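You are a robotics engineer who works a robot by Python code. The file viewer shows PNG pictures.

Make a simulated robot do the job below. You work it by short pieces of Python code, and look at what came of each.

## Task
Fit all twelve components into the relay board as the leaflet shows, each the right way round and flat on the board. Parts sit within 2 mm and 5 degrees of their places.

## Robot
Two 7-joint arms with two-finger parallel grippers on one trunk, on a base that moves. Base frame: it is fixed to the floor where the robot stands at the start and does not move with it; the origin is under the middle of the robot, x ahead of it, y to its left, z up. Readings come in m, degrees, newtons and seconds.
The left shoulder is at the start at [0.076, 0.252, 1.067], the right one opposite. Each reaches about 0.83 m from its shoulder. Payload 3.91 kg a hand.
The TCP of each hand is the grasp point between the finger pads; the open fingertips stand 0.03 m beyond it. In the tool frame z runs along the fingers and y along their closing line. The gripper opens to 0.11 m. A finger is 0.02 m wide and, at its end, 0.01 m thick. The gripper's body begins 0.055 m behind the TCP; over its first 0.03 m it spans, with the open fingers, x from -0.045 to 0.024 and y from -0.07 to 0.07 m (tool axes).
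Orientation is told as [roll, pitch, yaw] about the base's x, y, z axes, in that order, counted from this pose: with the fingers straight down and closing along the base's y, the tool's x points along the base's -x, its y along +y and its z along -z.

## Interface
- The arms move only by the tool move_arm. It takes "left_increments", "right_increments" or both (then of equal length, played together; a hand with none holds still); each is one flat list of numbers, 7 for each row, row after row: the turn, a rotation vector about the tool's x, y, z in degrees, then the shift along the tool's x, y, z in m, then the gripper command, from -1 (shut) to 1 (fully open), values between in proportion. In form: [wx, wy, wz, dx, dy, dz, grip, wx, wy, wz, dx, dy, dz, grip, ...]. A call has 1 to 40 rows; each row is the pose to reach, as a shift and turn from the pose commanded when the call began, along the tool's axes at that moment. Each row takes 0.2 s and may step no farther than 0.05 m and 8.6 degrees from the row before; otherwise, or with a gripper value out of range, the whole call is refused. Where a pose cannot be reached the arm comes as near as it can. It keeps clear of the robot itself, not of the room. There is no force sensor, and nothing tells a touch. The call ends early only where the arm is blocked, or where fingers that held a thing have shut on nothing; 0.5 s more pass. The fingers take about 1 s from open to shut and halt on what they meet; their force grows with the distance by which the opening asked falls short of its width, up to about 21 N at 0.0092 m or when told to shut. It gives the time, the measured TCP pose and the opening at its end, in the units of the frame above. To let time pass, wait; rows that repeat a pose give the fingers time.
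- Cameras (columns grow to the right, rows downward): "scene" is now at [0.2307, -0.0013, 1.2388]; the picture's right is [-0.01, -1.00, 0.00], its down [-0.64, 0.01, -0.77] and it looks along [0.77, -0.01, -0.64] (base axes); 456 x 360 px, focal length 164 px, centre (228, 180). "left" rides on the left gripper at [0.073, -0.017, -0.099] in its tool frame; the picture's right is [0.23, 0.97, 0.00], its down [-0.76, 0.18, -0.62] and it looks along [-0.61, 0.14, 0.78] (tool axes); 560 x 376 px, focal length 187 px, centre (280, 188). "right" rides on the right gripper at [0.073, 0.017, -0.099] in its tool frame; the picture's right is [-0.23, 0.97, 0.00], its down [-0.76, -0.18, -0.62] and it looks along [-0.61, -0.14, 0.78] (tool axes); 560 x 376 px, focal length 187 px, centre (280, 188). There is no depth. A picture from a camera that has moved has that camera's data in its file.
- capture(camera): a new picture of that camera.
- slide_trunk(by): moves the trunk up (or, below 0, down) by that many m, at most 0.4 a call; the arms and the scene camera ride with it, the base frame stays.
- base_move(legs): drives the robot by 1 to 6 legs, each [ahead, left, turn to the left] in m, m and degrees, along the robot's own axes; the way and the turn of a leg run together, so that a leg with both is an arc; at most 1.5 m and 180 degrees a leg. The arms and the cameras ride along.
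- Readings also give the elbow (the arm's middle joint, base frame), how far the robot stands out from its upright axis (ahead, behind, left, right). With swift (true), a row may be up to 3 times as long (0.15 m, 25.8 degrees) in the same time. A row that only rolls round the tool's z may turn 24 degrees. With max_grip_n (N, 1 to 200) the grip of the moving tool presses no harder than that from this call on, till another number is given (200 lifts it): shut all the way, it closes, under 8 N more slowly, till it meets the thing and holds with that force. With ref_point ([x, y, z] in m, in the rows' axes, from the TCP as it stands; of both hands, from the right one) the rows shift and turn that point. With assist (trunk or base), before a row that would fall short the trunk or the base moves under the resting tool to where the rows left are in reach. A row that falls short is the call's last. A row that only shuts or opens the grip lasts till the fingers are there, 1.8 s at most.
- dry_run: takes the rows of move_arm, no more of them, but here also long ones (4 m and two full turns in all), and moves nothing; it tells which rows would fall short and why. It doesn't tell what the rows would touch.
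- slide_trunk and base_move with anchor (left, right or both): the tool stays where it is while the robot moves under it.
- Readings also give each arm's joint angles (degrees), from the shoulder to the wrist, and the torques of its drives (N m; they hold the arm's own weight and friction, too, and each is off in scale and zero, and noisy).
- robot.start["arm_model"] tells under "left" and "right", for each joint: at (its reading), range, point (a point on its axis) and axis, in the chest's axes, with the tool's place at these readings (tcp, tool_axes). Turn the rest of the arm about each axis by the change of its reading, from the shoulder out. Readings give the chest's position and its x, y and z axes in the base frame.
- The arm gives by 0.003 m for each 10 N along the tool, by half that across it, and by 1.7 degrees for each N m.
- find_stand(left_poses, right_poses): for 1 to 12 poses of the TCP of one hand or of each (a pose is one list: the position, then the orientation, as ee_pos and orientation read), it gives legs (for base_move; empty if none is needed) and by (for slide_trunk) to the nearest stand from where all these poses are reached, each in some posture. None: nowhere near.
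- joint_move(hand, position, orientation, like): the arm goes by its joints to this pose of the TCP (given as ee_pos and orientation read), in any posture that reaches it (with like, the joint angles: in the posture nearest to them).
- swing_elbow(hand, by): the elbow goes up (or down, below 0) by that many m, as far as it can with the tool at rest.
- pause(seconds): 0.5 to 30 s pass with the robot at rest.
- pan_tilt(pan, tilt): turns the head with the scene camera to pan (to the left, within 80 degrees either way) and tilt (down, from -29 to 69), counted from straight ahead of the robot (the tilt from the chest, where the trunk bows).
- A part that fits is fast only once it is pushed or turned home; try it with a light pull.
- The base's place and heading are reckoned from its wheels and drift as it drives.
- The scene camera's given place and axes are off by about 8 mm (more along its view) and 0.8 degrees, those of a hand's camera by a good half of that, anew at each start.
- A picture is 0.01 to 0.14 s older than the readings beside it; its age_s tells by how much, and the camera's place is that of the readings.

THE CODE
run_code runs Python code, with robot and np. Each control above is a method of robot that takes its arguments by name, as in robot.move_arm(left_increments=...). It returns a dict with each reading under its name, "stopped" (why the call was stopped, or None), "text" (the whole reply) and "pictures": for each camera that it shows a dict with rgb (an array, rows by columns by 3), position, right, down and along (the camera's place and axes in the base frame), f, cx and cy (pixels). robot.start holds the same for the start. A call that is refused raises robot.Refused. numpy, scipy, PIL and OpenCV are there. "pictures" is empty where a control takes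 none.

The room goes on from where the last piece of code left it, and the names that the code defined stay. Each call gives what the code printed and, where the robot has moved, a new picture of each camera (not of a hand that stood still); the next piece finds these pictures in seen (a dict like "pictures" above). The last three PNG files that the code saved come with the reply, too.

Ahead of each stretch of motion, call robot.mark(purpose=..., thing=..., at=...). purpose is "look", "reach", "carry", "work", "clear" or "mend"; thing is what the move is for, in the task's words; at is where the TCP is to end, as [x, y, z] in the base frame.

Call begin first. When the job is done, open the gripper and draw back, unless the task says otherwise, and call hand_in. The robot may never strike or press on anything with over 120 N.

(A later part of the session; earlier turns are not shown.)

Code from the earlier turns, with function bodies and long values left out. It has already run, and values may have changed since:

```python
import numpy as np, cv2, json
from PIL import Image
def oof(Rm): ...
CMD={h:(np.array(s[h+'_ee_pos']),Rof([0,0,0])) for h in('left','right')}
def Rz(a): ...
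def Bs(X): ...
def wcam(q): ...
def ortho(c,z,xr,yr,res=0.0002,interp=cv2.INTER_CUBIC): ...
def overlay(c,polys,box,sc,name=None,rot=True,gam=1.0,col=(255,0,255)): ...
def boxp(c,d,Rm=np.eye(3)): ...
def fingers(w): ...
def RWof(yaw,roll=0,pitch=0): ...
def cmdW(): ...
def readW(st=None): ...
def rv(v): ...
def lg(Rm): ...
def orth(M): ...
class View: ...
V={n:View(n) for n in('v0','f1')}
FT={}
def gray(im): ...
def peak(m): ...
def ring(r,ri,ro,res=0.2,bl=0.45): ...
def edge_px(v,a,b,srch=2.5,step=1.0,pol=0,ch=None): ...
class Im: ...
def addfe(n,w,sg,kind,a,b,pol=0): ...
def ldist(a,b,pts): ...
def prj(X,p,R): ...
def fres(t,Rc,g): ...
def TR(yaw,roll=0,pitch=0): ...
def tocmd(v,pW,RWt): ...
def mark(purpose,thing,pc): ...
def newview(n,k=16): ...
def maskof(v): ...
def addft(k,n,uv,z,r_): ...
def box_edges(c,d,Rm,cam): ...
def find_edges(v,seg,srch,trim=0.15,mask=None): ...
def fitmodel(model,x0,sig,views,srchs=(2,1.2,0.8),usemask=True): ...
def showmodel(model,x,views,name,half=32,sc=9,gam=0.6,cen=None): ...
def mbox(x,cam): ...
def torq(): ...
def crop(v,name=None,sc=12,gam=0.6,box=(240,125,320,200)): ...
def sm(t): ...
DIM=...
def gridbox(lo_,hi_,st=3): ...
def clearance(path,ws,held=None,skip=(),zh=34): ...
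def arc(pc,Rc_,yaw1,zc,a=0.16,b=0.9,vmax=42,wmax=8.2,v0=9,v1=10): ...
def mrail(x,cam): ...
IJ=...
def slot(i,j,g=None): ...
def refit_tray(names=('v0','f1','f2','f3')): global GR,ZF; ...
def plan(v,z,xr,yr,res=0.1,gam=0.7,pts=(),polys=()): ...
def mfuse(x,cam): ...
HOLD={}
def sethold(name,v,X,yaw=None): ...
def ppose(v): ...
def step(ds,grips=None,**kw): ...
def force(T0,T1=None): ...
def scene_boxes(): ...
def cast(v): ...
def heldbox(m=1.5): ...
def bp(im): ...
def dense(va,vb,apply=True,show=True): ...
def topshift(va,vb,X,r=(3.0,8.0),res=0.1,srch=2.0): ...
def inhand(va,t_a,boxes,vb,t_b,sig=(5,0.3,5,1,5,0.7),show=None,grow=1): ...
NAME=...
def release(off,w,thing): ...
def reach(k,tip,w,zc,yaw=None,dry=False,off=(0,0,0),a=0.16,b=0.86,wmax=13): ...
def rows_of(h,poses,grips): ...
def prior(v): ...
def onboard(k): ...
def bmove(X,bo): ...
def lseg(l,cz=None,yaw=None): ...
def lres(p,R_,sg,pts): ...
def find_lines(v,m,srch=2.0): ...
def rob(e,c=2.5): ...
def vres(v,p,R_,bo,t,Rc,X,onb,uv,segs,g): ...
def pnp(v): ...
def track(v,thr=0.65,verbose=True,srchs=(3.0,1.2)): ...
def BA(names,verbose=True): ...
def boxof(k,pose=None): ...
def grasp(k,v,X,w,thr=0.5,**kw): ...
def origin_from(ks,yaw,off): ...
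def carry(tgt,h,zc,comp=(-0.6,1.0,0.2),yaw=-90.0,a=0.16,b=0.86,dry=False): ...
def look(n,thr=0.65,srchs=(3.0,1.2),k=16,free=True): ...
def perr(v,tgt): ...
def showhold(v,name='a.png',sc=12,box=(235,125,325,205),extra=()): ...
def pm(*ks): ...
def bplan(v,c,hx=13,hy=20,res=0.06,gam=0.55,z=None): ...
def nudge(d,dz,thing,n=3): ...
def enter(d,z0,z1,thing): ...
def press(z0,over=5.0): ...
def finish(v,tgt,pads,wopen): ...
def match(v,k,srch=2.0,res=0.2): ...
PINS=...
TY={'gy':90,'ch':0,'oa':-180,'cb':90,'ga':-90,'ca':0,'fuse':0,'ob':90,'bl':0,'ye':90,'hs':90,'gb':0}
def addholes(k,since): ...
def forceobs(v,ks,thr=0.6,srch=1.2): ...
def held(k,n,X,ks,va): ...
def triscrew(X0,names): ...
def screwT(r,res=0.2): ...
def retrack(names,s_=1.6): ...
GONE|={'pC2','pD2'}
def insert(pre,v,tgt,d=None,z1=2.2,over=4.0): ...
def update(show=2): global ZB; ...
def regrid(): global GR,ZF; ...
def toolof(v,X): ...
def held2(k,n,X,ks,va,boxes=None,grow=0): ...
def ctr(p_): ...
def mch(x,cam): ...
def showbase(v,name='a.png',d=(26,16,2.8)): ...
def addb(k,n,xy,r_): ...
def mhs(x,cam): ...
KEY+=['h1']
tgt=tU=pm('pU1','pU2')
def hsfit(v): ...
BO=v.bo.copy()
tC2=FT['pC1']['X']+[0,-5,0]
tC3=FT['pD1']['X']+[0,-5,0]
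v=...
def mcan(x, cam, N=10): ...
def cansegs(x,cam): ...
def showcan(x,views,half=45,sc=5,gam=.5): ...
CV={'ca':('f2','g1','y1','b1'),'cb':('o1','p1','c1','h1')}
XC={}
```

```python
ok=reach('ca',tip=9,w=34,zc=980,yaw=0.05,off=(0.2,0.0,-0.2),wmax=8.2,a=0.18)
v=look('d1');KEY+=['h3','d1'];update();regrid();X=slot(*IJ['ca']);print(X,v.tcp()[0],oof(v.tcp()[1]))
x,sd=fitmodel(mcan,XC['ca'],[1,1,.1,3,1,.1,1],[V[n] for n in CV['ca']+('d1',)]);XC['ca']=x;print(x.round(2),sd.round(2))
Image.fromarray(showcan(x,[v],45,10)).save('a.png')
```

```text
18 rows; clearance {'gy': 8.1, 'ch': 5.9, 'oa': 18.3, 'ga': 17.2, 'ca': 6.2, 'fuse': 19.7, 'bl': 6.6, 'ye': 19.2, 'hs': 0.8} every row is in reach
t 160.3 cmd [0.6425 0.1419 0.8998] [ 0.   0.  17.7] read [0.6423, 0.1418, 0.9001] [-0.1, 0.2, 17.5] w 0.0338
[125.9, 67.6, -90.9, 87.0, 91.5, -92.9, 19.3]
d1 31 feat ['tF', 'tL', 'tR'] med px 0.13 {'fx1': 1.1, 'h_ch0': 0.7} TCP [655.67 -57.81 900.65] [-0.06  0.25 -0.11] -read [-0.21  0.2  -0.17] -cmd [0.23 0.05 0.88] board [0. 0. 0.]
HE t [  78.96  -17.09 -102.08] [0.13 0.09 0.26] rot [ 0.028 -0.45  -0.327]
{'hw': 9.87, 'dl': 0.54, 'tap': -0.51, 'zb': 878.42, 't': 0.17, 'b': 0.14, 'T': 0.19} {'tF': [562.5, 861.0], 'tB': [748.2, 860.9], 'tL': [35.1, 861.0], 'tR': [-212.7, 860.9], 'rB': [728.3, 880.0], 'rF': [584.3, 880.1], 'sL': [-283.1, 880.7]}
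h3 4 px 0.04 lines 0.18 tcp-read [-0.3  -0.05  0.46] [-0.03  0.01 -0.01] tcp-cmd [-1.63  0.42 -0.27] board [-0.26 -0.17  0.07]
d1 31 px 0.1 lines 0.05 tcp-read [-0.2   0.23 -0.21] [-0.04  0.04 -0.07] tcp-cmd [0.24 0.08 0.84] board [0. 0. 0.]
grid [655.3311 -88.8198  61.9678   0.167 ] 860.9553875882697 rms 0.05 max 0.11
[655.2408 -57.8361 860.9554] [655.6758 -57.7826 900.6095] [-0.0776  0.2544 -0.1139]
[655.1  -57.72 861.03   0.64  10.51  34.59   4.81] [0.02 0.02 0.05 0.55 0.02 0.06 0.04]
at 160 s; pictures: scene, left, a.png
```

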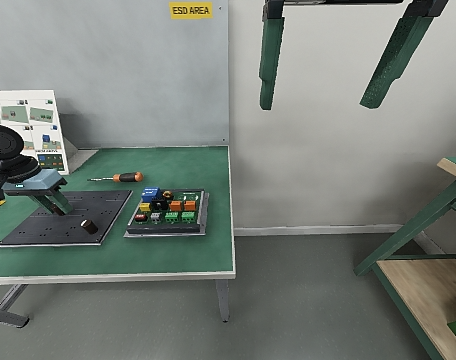

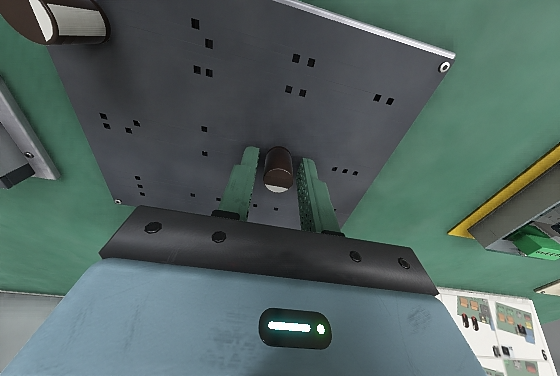

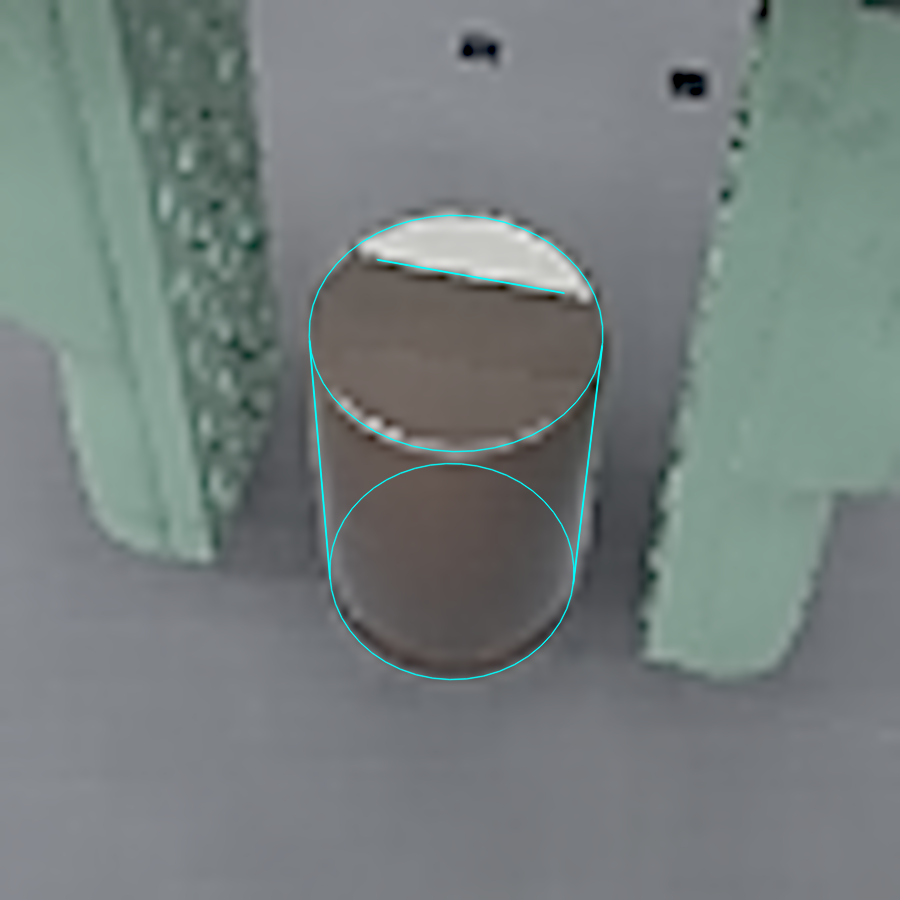

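```python
grasp('ca',V['d1'],X,25,thr=0.7);v=held('ca','d2',X,('ca1','ca2'),V['d1'])
def canfit(v,k):
    Xp,o=ppose(v);x0=np.r_[Xp,o[2],10.55,34.8,4.7];x,sd=fitmodel(mcan,x0,[1,1,.01,5,.01,.01,.01],[v],usemask=False);print(v.name,'can shift (part axes)',((x-x0)[:3]@Rz(o[2])).round(2),'yaw',(x-x0)[3].round(1));return x
x=canfit(v,'ca')
Image.fromarray(np.hstack([showcan(x,[V['d1']],40,10),showcan(x,[v],40,10)])).save('a.png')
```

```text
offset [-0.44 -0.05  0.  ]
t 161.2 cmd [0.6425 0.1419 0.8998] [ 0.   0.  17.7] read [0.6424, 0.1418, 0.9003] [-0.1, 0.2, 17.5] w 0.0208
torque [10.88 -1.99  8.1  -0.46  0.02 -0.05 -0.11]
d2 30 feat ['tF', 'tL', 'tR'] med px 0.07 {} TCP [655.68 -57.88 900.88] [-0.07  0.21 -0.11] -read [-0.24  0.2  -0.1 ] -cmd [ 0.25 -0.01  1.11] board [0. 0. 0.]
  dense d1 d2 27183 rms 0.017 TCP-cmd [0.25 0.01 1.07]
[(0.95, array([ 0.1024, -0.286 ,  0.    ])), (0.93, array([0.3097, 0.8449, 0.    ]))]
hold {'name': 'ca', 't': array([ 0.0877,  0.3529, 39.8828]), 'dyaw': 0.0}
d2 can shift (part axes) [-0.39  0.1  -0.  ] yaw 0.1
at 161 s; pictures: scene, left, a.png
```

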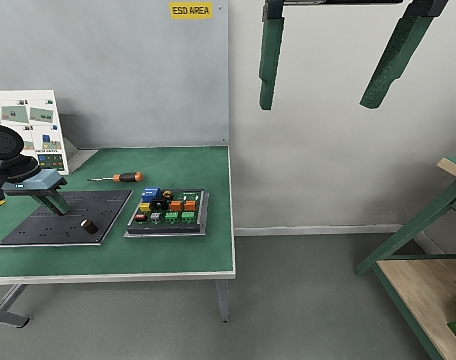

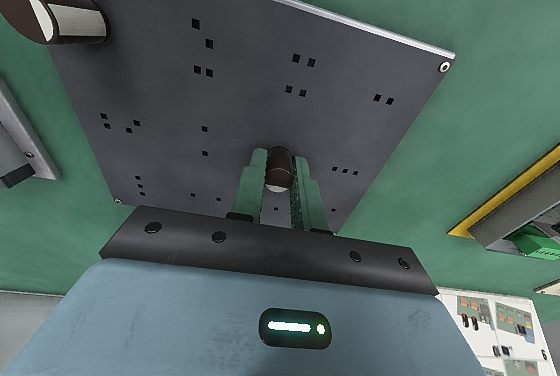

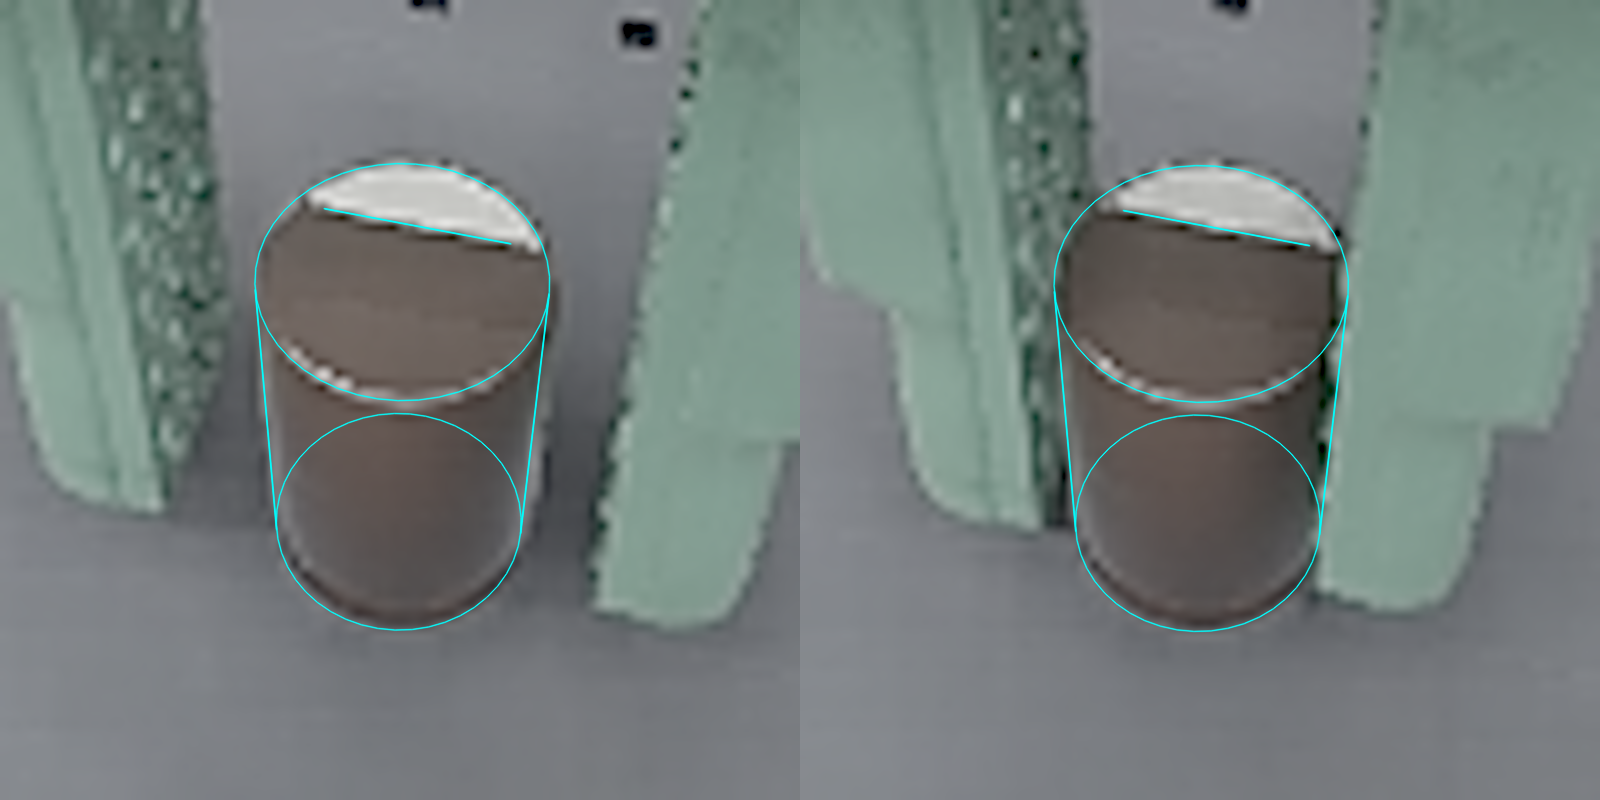

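```python
sethold('ca',V['d2'],X);HOLD['t'][1]=0.1
for n in('b3','o3','p3','c3','t3','h3'): print(n,(V[n].tcp()[0]-V[n].cp).round(2),oof(V[n].tcp()[1]).round(2))
tC2=FT['pC1']['X']+[0,-5,0];tC3=FT['pD1']['X']+[0,-5,0];tgt=tC3;print(tgt,BO)
addb('b_C2m','p6',tC2[:2]+[0,-5.5],3.2);addb('b_C2t','p6',tC2[:2]+[-15,0],3.0);addb('b_C2b','p6',tC2[:2]+[9,-7],2.8);addb('b_C2f','p6',tC2[:2]+[-9,-7],2.8)
if carry(bmove(tgt,BO),6.8,982,comp=(-0.9,0.5,-0.2),yaw=-89.85):
    T0=torq();v=look('d3');perr(v,tgt);x=canfit(v,'ca');Image.fromarray(showcan(x,[v],50,10)).save('a.png')
```

```text
hold {'name': 'ca', 't': array([ 0.2932,  0.0731, 39.884 ]), 'dyaw': 0.0}
b3 [-1.19  0.72  0.46] [ -0.01   0.21 -90.12]
o3 [-2.13  0.87  0.84] [  0.18   0.25 -89.87]
p3 [-1.4   0.42  0.33] [  0.04   0.16 -89.55]
c3 [-1.04  0.22 -0.76] [ -0.32  -0.12 -89.61]
t3 [-0.2   0.65 -0.02] [ -0.16   0.02 -89.86]
h3 [-1.63  0.42 -0.27] [ -0.1   -0.02 -89.75]
[ 690.4684 -432.7337  878.4243] [-0.3067 -0.2956  0.066 ]
19 rows; clearance {'ob': 15.7} every row is in reach
t 165.5 cmd [ 0.7895 -0.2059  0.9253] [  0.    0.  -72.2] read [0.788, -0.207, 0.9254] [-0.1, 0.1, -72.4] w 0.0208
[15.14 -0.14  8.25 -0.42 -0.01 -0.09 -0.07] [125.4, 22.7, -86.7, 84.3, 92.8, -95.1, -27.9]
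d3 5 feat ['rB'] med px 0.05 {} TCP [ 689.59 -434.48  925.13] [ -0.16   0.04 -89.76] -read [-0.06  0.21 -0.06] -cmd [-1.45 -0.7  -0.18] board [-0.81 -0.18 -0.08]
d3 part - place [ 0.02 -1.2   6.82] tilt [-0.16  0.04] yaw err 0.17
d3 can shift (part axes) [-0.01  0.09 -0.  ] yaw -0.1
at 165 s; pictures: scene, left, a.png
```

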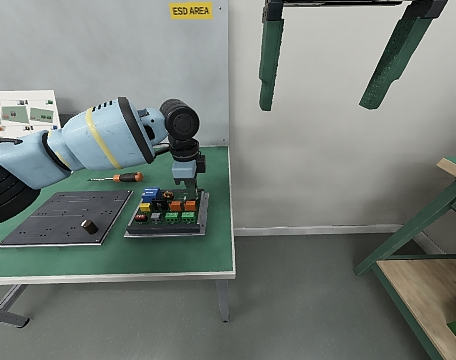

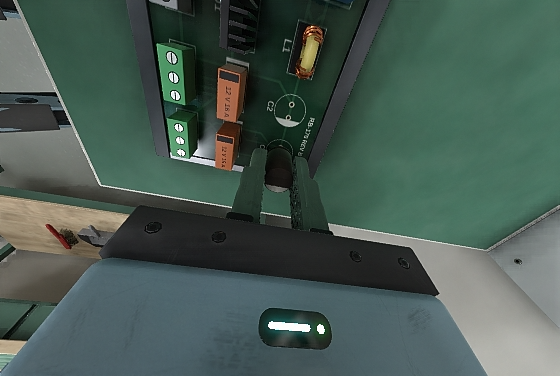

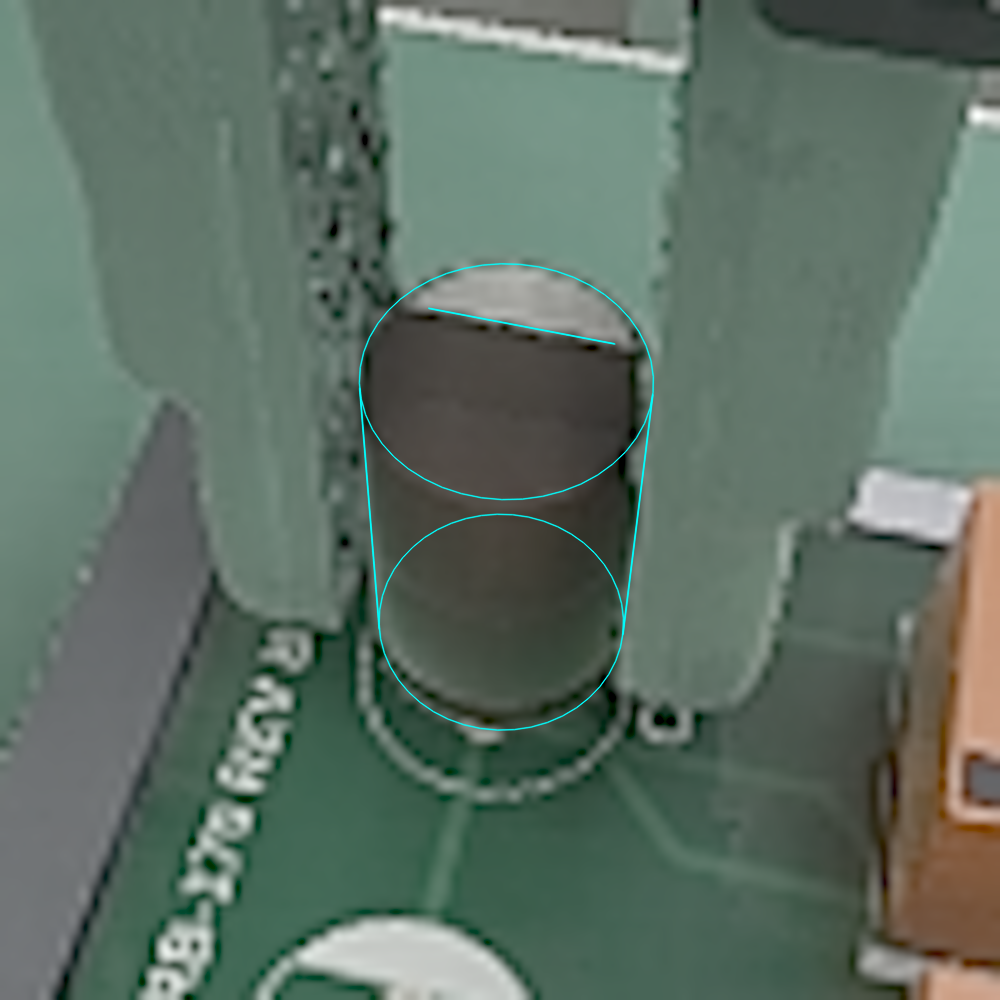

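```python
addb('b_C3l','p6',tC3[:2]+[0,12],2.6);addb('b_txt','p6',tC2[:2]+[18.5,-3],3.2)
v=V['d3'];forceobs(v,['b_C3l','b_txt']);pnp(v);e,o=perr(v,tgt)
nudge([0,0.7],-1.7,NAME['ca']);v=look('d4',free=False);forceobs(v,['b_C3l']);pnp(v);e,o=perr(v,tgt);print(force(T0))
Image.fromarray(np.vstack([bplan(V[n],tC3+[0,15,0],hx=22,hy=36,res=0.08) for n in('p6','d4')])).save('b.png')
```

```text
d3 b_C3l (0.77, array([ 0.28, -0.01]))
d3 b_txt (0.95, array([0.01, 0.11]))
d3 part - place [-0.07 -1.22  6.8 ] tilt [-0.16  0.04] yaw err 0.06
t 166.1 cmd [ 0.7893 -0.2052  0.9236] [  0.    0.  -72.2] read [0.7881, -0.2058, 0.9242] [-0.1, 0.1, -72.4] w 0.0208
torque [14.74 -0.58  8.09 -0.67  0.02 -0.05 -0.13]
d4 7 feat ['rF'] med px 0.07 {} TCP [ 690.28 -433.26  924.39] [ -0.15   0.15 -89.77] -read [ 0.23  0.02 -0.2 ] -cmd [-0.76 -0.18  0.78] board [-0.02 -0.01 -0.06]
d4 b_C3l (0.97, array([-0.14, -0.02]))
d4 part - place [-0.1  -0.08  6.08] tilt [-0.15  0.15] yaw err 0.13
[ 0.8 -0.9 -1.1]
at 166 s; pictures: scene, b.png
```

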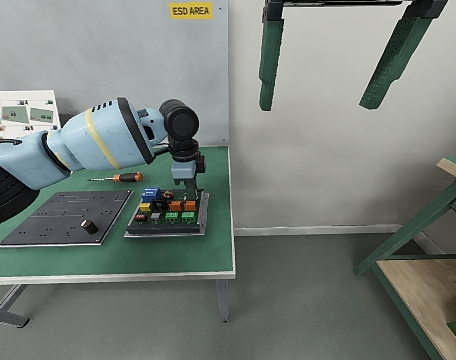

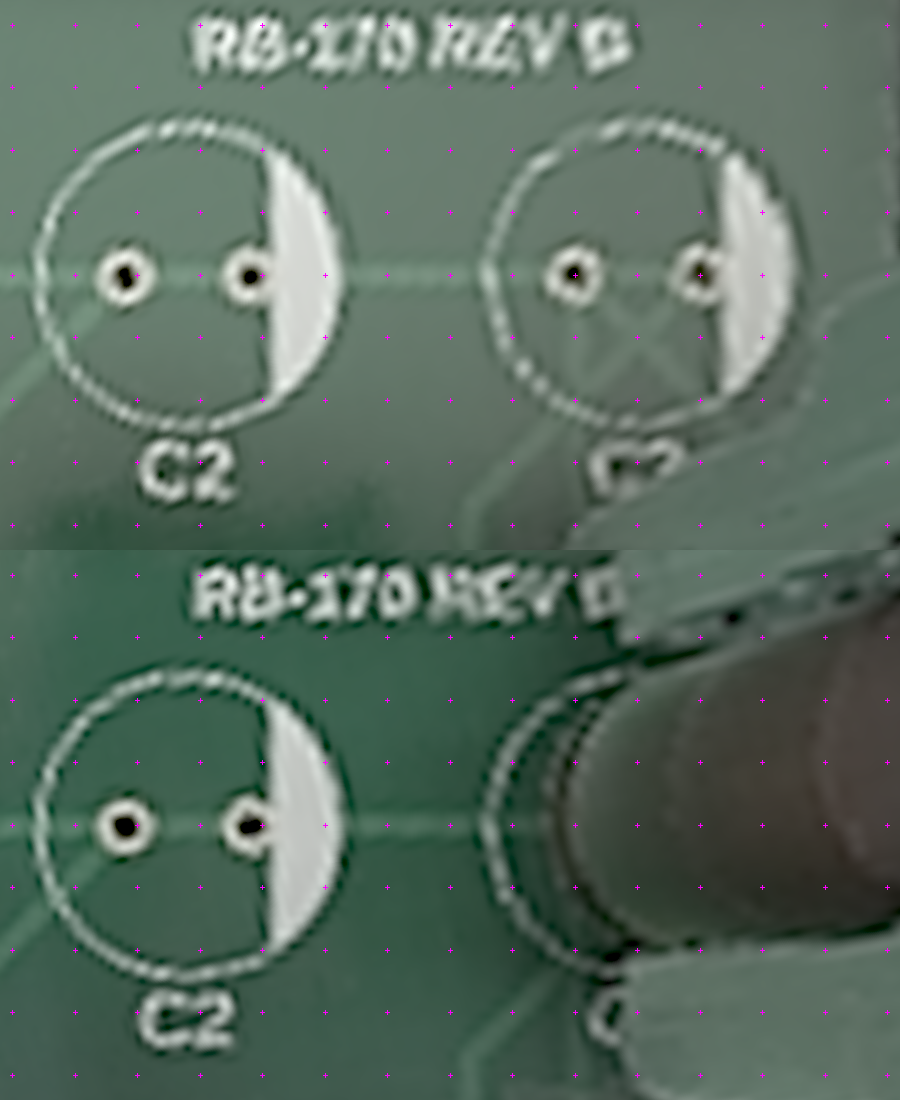

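```python
v=insert('d',V['d4'],tgt,d=[0.0,0.0],z1=2.0);x=canfit(v,'ca');Image.fromarray(showcan(x,[v],50,10)).save('a.png')
```

```text
d4 part - place [-0.1  -0.08  6.08] tilt [-0.15  0.15] yaw err 0.13
t 166.8 cmd [ 0.7893 -0.2052  0.9195] [  0.    0.  -72.2] read [0.7867, -0.2052, 0.9236] [0.0, 0.1, -72.3] w 0.0208
torque [12.31 -1.05  6.29 -0.62 -0.07  0.11 -0.11]
d_in 6 feat ['rF'] med px 0.07 {} TCP [ 689.36 -432.21  923.23] [ -0.01   0.11 -89.78] -read [ 0.32  0.18 -0.26] -cmd [-1.68  0.88  3.71] board [ 0.   -0.15 -0.  ]
d_in part - place [-1.02  1.05  4.93] tilt [-0.01  0.11] yaw err 0.06
force [ 1.5 -1.8 -6.5]
d_in can shift (part axes) [-0.33  0.11  0.  ] yaw 0.8
at 167 s; pictures: scene, a.png
```

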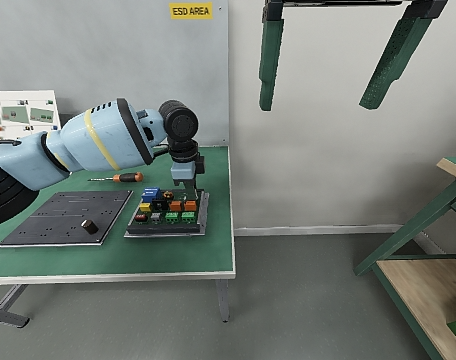

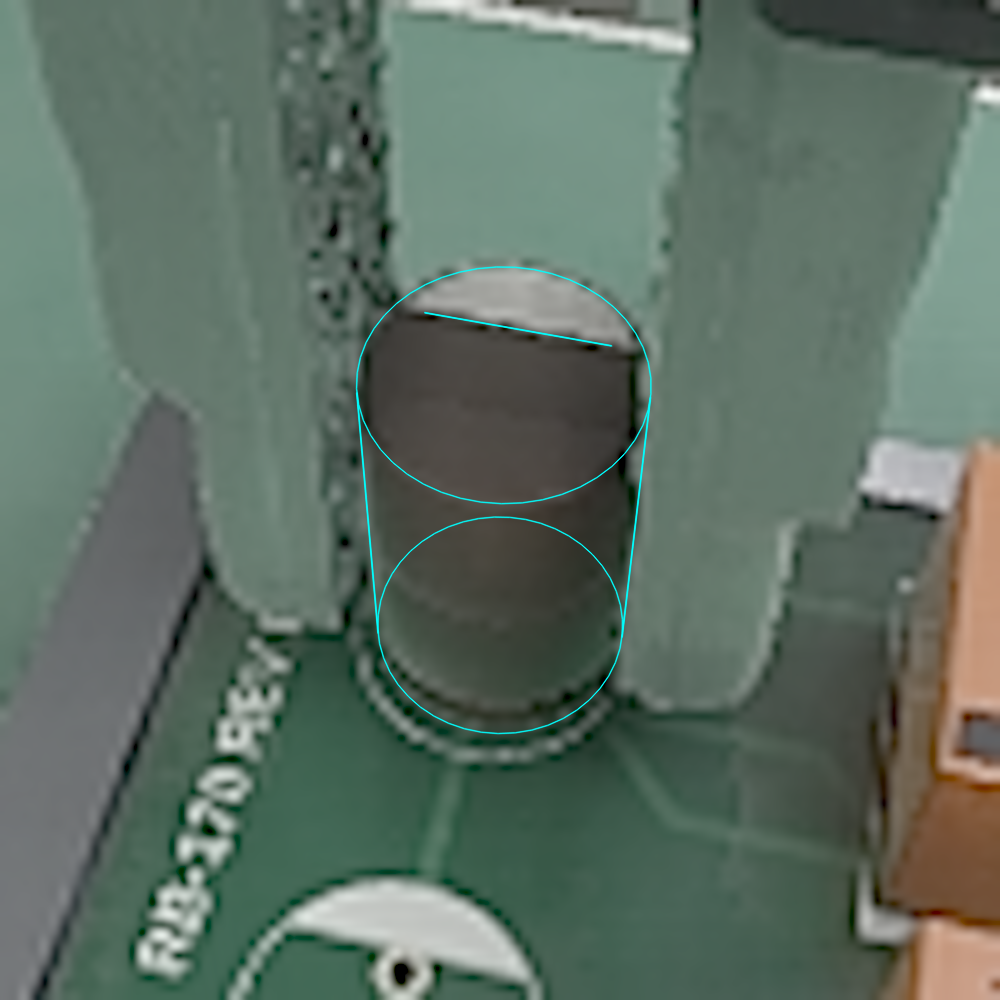

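```python
mark('mend',NAME['ca'],CMD['left'][0]+Bs(np.array([0.85,-0.9,1.5]))/1000)
step([[0.2,-0.2,1.3],[0.5,-0.5,1.6],[0.75,-0.8,1.6],[0.85,-0.9,1.4]]);v=look('d_in2',free=False);forceobs(v,['b_C3l'],thr=0.85);pnp(v);e,o=perr(v,tgt);print(force(T0));x=canfit(v,'ca');Image.fromarray(showcan(x,[v],50,10)).save('a.png')
```

```text
t 167.8 cmd [ 0.7904 -0.2058  0.9209] [  0.    0.  -72.2] read [0.7889, -0.2059, 0.9216] [-0.1, 0.2, -72.4] w 0.0208
torque [14.38  0.08  8.18 -0.32 -0.03  0.03 -0.16]
d_in2 6 feat ['rF'] med px 0.07 {} TCP [ 690.65 -433.32  921.23] [ -0.15   0.18 -89.79] -read [ 0.09  0.12 -0.25] -cmd [-1.24  0.66  0.31] board [ 0.02 -0.1   0.01]
d_in2 b_C3l (0.88, array([ 0.51, -0.1 ]))
d_in2 part - place [ 0.07 -0.08  2.87] tilt [-0.15  0.18] yaw err -0.04
[ 0.   0.1 -1.1]
d_in2 can shift (part axes) [ 0.06  0.21 -0.  ] yaw -0.1
at 168 s; pictures: scene, a.png
```

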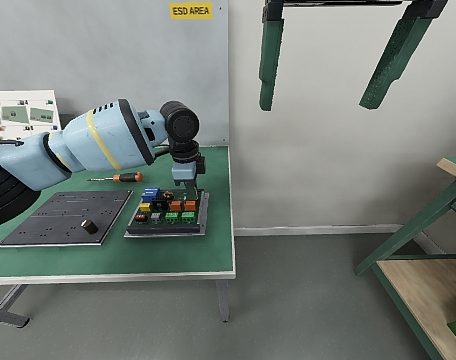

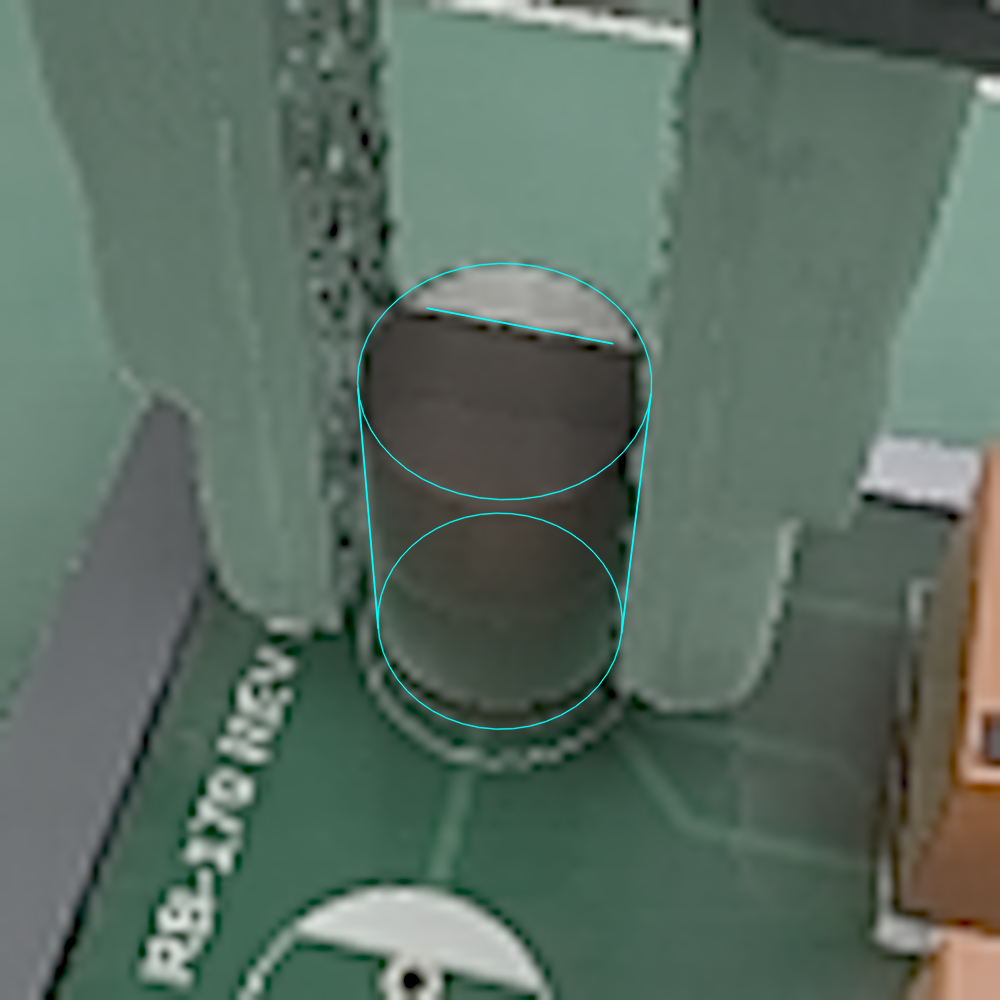

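```python
GONE.add('b_C3l')
press(e[2]-0.5,4.0);v=look('d_home',free=False);e,o=perr(v,tgt);print('force',force(T0));x=canfit(v,'ca');Image.fromarray(showcan(x,[v],50,10)).save('a.png')
```

```text
t 168.8 cmd [ 0.7904 -0.2058  0.9146] [  0.    0.  -72.2] read [0.7874, -0.2063, 0.9198] [0.0, 0.1, -72.2] w 0.0208
torque [11.66 -1.2   5.76 -0.48 -0.08  0.16 -0.11]
d_home 6 feat ['rF'] med px 0.03 {} TCP [ 690.57 -433.03  918.82] [ -0.05   0.08 -89.71] -read [ 0.18  0.15 -0.23] -cmd [-1.32  0.95  4.26] board [ 0.15 -0.12 -0.01]
d_home part - place [0.02 0.18 0.51] tilt [-0.05  0.08] yaw err 0.14
force [ 1.3 -2.1 -7.9]
d_home can shift (part axes) [-0.7   0.17  0.  ] yaw 10.8
at 169 s; pictures: scene, a.png
```

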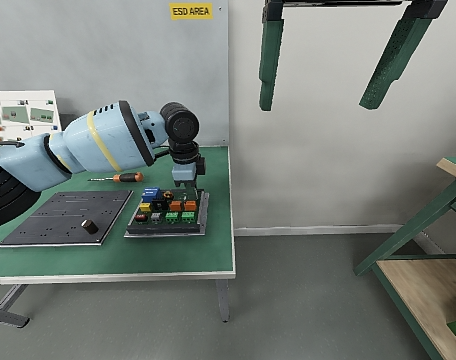

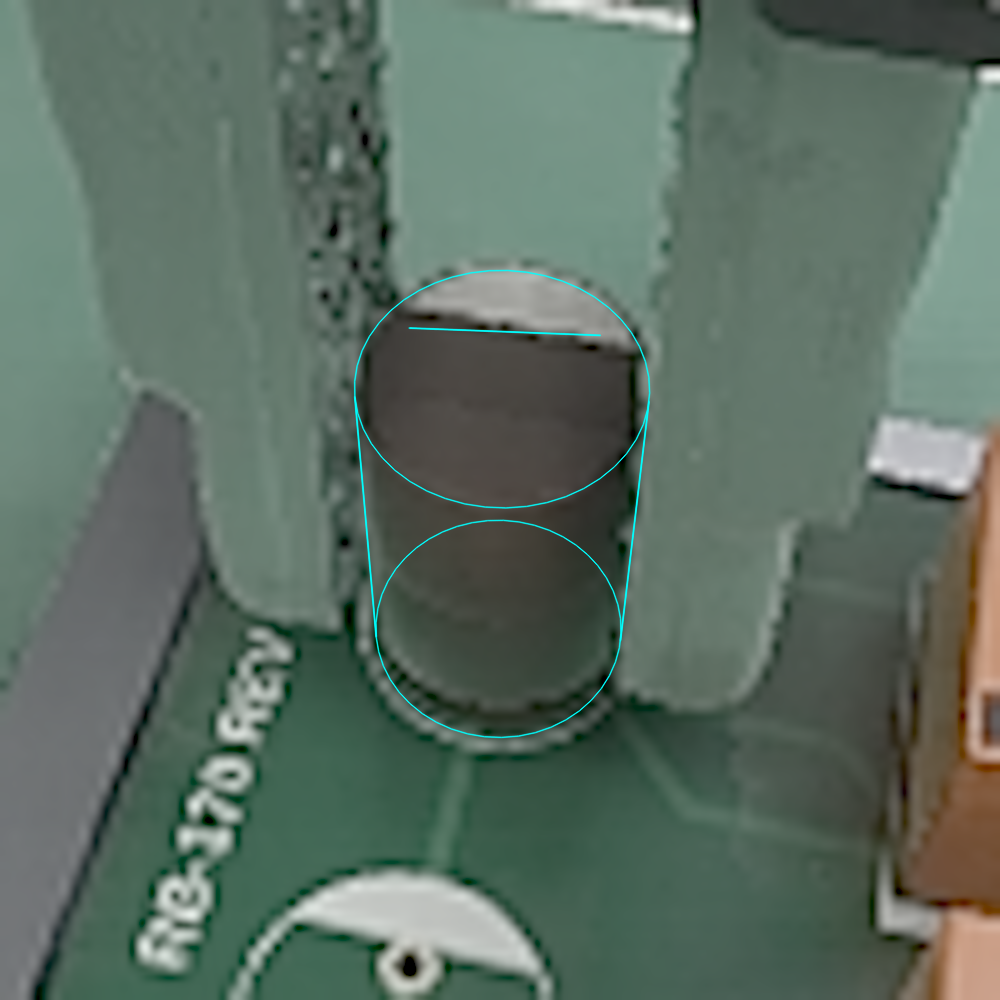

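```python
finish(V['d_home'],tgt,('pD1',),30);v=look('d6');BO=v.bo.copy();addholes('ca',163)
a=showcan(np.r_[bmove(tgt,v.bo),-89.86,10.55,34.8,4.7],[v],45,9)
ok=reach('cb',tip=9,w=34,zc=980,yaw=90.1,off=(-0.3,0.0,-0.3),wmax=8.2,a=0.18,dry=True)
Image.fromarray(a).save('a.png')
```

```text
t 169.5 cmd [ 0.7904 -0.2058  0.9188] [  0.    0.  -72.2] read [0.7875, -0.2063, 0.9199] [0.0, 0.2, -72.3] w 0.0302
torque [14.39 -0.18  8.18 -0.78  0.04 -0.02 -0.13]
d6 6 feat [] med px 0.04 {} TCP [ 690.42 -433.03  918.98] [ -0.06   0.14 -89.77] -read [-0.03  0.14 -0.13] -cmd [-1.47  0.96  0.16] board [ 0.02 -0.11 -0.03]
29 rows; clearance {'cb': 5.9, 'ca': 2.8, 'ob': 10.5} every row is in reach
at 170 s; pictures: scene, left, a.png
```

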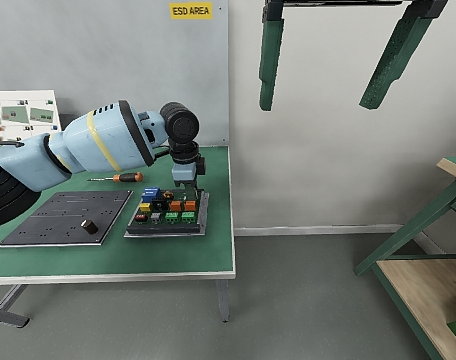

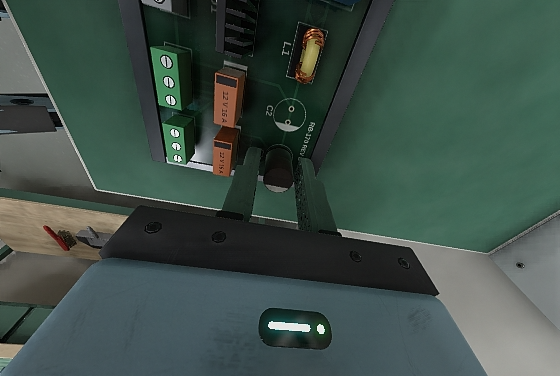

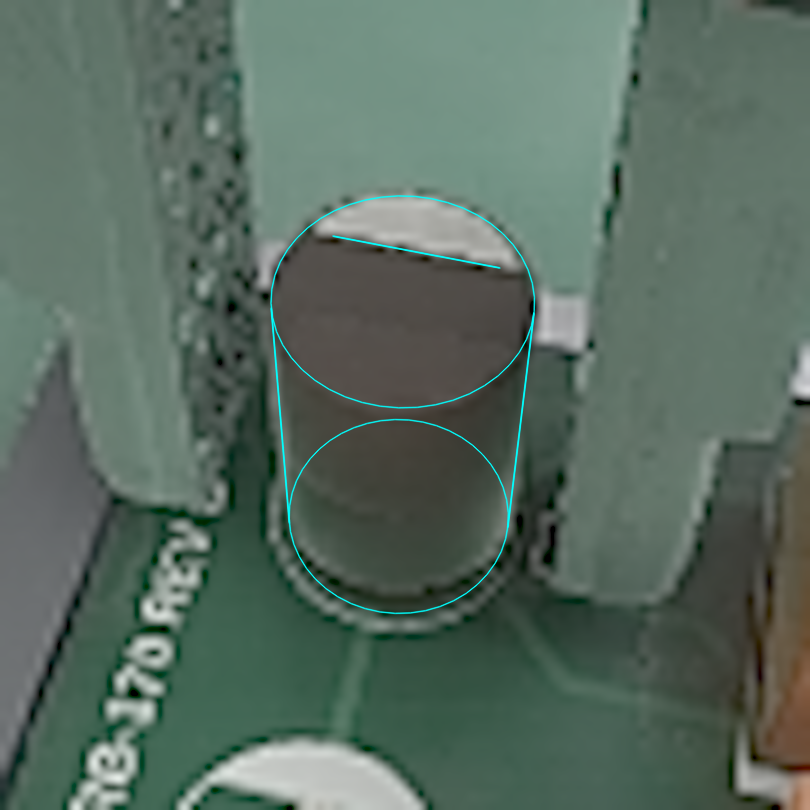

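```python
ok=reach('cb',tip=9,w=34,zc=980,yaw=90.1,off=(-0.3,0.0,-0.3),wmax=8.2,a=0.18)
v=look('e1');KEY+=['d4','e1'];update();regrid();X=slot(*IJ['cb']);print(X,v.tcp()[0],oof(v.tcp()[1]))
x,sd=fitmodel(mcan,XC['cb'],[1,1,.1,3,1,.1,1],[V[n] for n in CV['cb']+('e1',)]);XC['cb']=x;print(x.round(2),sd.round(2))
Image.fromarray(showcan(np.r_[X,90.17,10.55,34.8,4.7],[v],45,10)).save('a.png')
```

```text
29 rows; clearance {'cb': 5.9, 'ca': 2.8, 'ob': 10.5} every row is in reach
t 175.6 cmd [0.6206 0.0049 0.8997] [  0.     0.   107.75] read [0.6204, 0.0054, 0.8991] [0.1, -0.2, 107.4] w 0.0341
[129.3, 67.4, -94.8, 112.7, 93.4, -91.0, 135.2]
e1 18 feat ['tF', 'tB'] med px 0.11 {'cb2': 0.9} TCP [ 594.01 -181.08  899.6 ] [ 0.24 -0.23 89.88] -read [-0.68 -0.89 -0.22] -cmd [ 0.67  0.87 -0.06] board [0. 0. 0.]
HE t [  79.    -17.08 -102.1 ] [0.12 0.09 0.26] rot [ 0.023 -0.451 -0.318]
{'hw': 9.89, 'dl': 0.55, 'tap': -0.54, 'zb': 878.46, 't': 0.17, 'b': 0.13, 'T': 0.18} {'tF': [562.5, 861.1], 'tB': [748.2, 861.0], 'tL': [35.1, 861.0], 'tR': [-212.7, 861.0], 'rB': [728.3, 880.0], 'rF': [584.3, 880.2], 'sL': [-283.0, 880.7]}
d4 7 px 0.04 lines 0.13 tcp-read [ 0.21  0.06 -0.17] [ 0.01 -0.01  0.02] tcp-cmd [-0.78 -0.14  0.81] board [-0.01 -0.05 -0.04]
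e1 18 px 0.13 lines 0.09 tcp-read [-0.68 -0.8  -0.18] [ 0.01  0.07 -0.03] tcp-cmd [ 0.68  0.97 -0.02] board [0. 0. 0.]
grid [655.3358 -88.7846  61.9593   0.1531] 861.0257109100846 rms 0.05 max 0.1
[ 593.6251 -181.8888  861.0257] [ 594.0103 -180.9813  899.6377] [ 0.2385 -0.2279 89.8813]
[ 593.62 -181.94  861.19   90.07   10.51   34.51    4.69] [0.02 0.02 0.05 0.87 0.02 0.06 0.05]
at 176 s; pictures: scene, left, a.png
```

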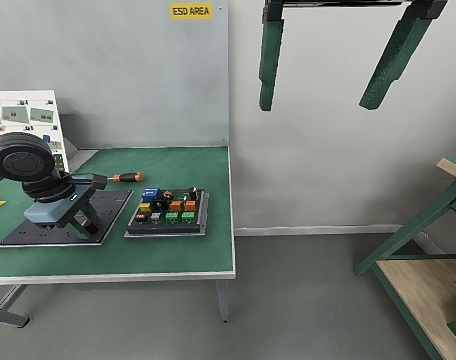

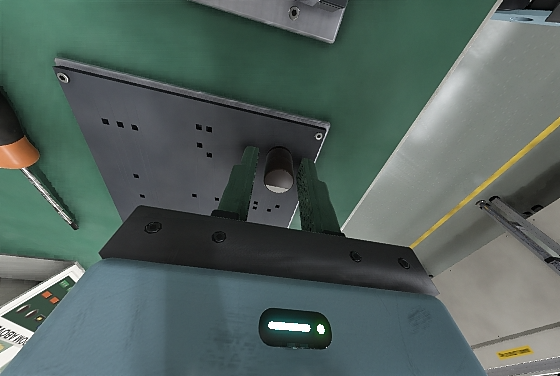

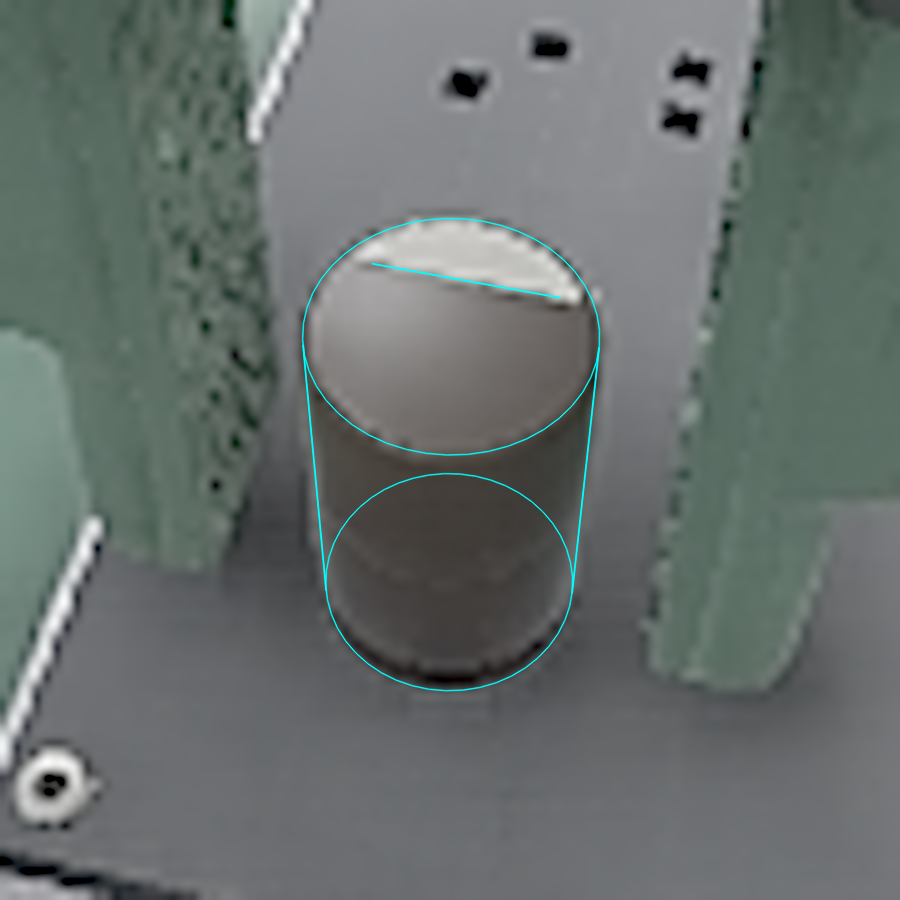

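```python
print(toolof(V['e1'],X))
grasp('cb',V['e1'],X,25,thr=1.3);v=held('cb','e2',X,('cb1','cb2'),V['e1']);sethold('cb',v,X);HOLD['t'][1]=0.15
x=canfit(v,'cb');Xp,o=ppose(v);x0=np.r_[Xp,o[2]+.3,10.55,34.8,4.7]
Image.fromarray(np.hstack([showcan(x0,[V['e1']],40,10),showcan(x0,[v],40,10)])).save('a.png')
```

```text
[ 1.0619  0.2226 38.6094]
offset [-0.39 -0.91  0.  ]
t 176.6 cmd [0.6206 0.0049 0.8997] [  0.     0.   107.75] read [0.6205, 0.0055, 0.8991] [0.1, -0.2, 107.4] w 0.0207
torque [ 9.78 -2.56  8.13 -0.82  0.02 -0.02 -0.12]
e2 15 feat ['tF', 'tB'] med px 0.05 {} TCP [ 594.2  -180.95  899.66] [ 0.22 -0.21 89.88] -read [-0.57 -0.84 -0.11] -cmd [0.87 1.   0.  ] board [0. 0. 0.]
  dense e1 e2 21204 rms 0.02 TCP-cmd [ 0.89  1.01 -0.06]
[(0.95, array([-0.0903, -0.0967,  0.    ])), (0.89, array([1.6535, 0.366 , 0.    ]))]
hold {'name': 'cb', 't': array([ 0.9665, -0.3362, 38.5695]), 'dyaw': 0.0}
hold {'name': 'cb', 't': array([ 1.1028,  0.4451, 38.5721]), 'dyaw': 0.0}
e2 can shift (part axes) [-0.12  0.2  -0.  ] yaw -0.2
at 177 s; pictures: scene, left, a.png
```

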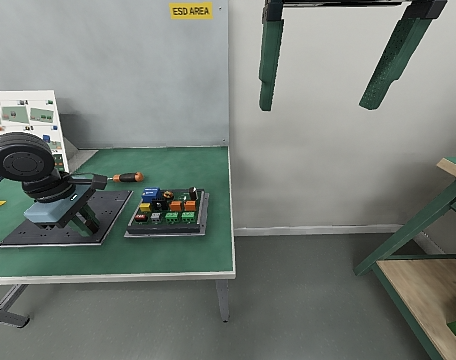

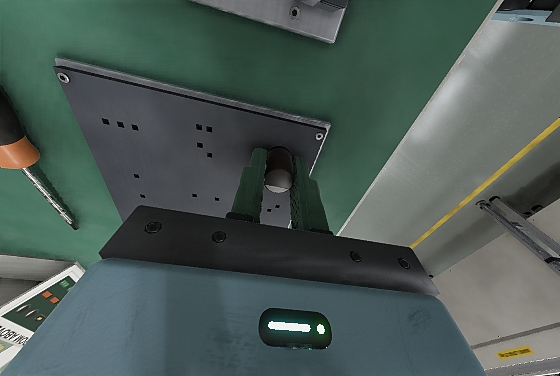

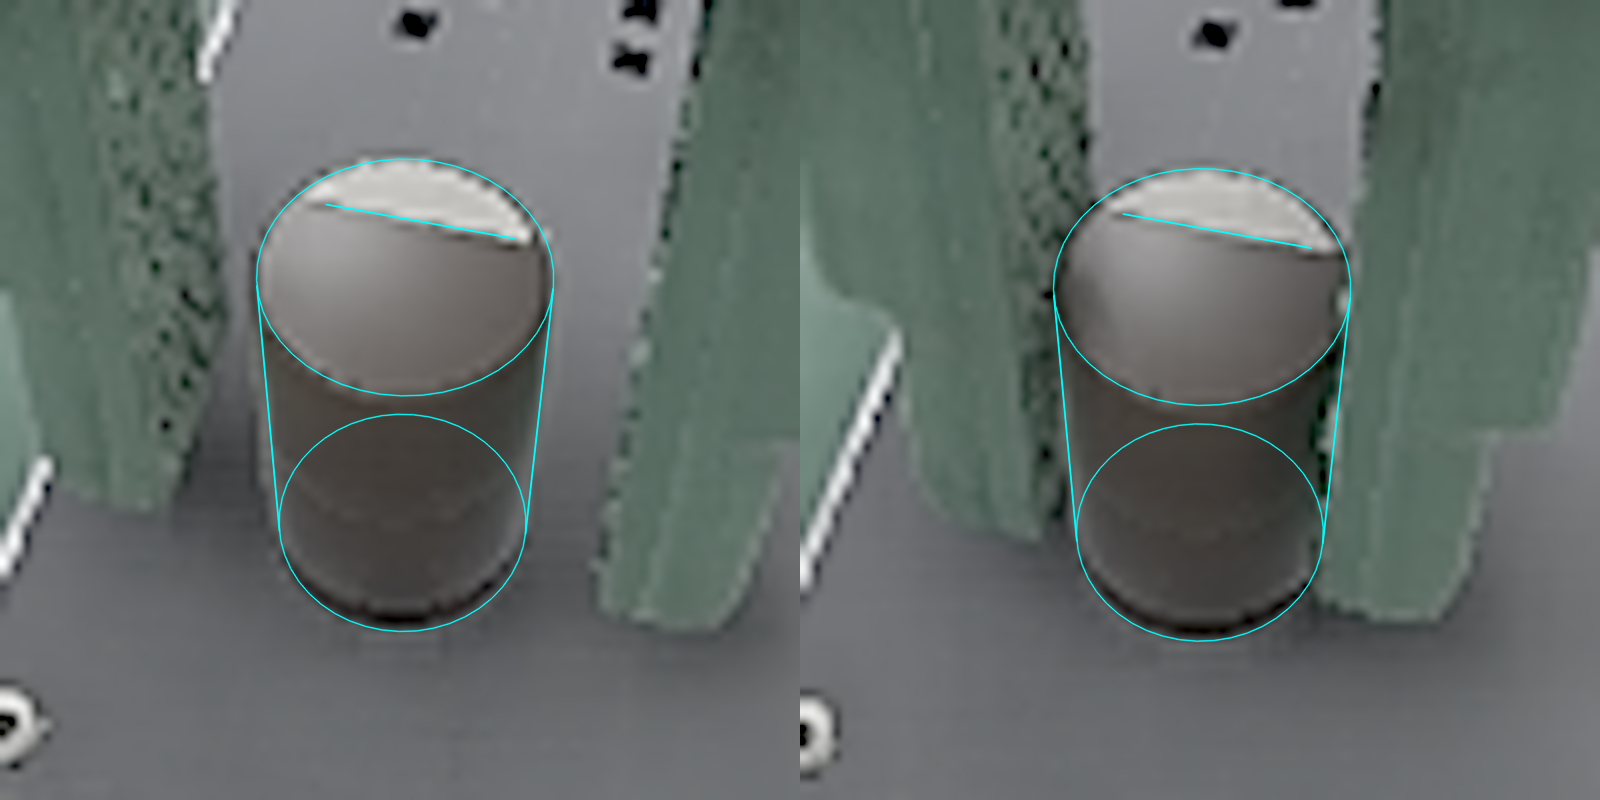

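```python
tC2=FT['pC1']['X']+[0,-5,0];tgt=tC2;BO=V['d6'].bo*[1,1,0];print(tgt,BO);HOLD['t'][1]=0.2
addb('b_C2l','d4',tC2[:2]+[0,12.3],2.4);addb('b_RB','d4',tC2[:2]+[18.5,-2.5],3.0)
Image.fromarray(bplan(V['d4'],tC2+[0,25,0],hx=30,hy=45,res=0.08)).save('b.png')
if carry(bmove(tgt,BO),6.6,982,comp=(-1.15,0.5,0.0),yaw=-89.95):
    T0=torq();v=look('e3');print(list(v.obs));perr(v,tgt);x=canfit(v,'cb');Xp,o=ppose(v);Image.fromarray(showcan(np.r_[Xp,o[2]+.3,10.55,34.8,4.7],[v],50,10)).save('a.png')
```

```text
[ 690.3232 -396.6432  878.4731] [ 0.0237 -0.1131 -0.    ]
29 rows; clearance {'ch': 15.7, 'oa': 15.2, 'ca': 12.7, 'ob': 17.1} every row is in reach
t 182.8 cmd [ 0.7791 -0.172   0.9236] [  0.    0.  -72.3] read [0.7785, -0.1727, 0.9229] [0.0, 0.1, -72.5] w 0.0207
[14.41 -0.14  8.08 -0.48 -0.03 -0.03 -0.1 ] [125.3, 28.1, -87.0, 87.4, 92.7, -94.8, -30.3]
e3 0 feat ['rF'] med px 0.6 {'rF': 0.6} TCP [ 690.77 -398.16  923.43] [  0.02   0.1  -89.91] -read [ 0.76  0.   -0.08] -cmd [-0.53  0.2  -0.22] board [0. 0. 0.]
[]
e3 part - place [ 0.65 -0.34  6.38] tilt [0.02 0.1 ] yaw err -0.07
e3 can shift (part axes) [ 0.08  0.06 -0.  ] yaw 0.4
at 183 s; pictures: scene, left, b.png, a.png
```

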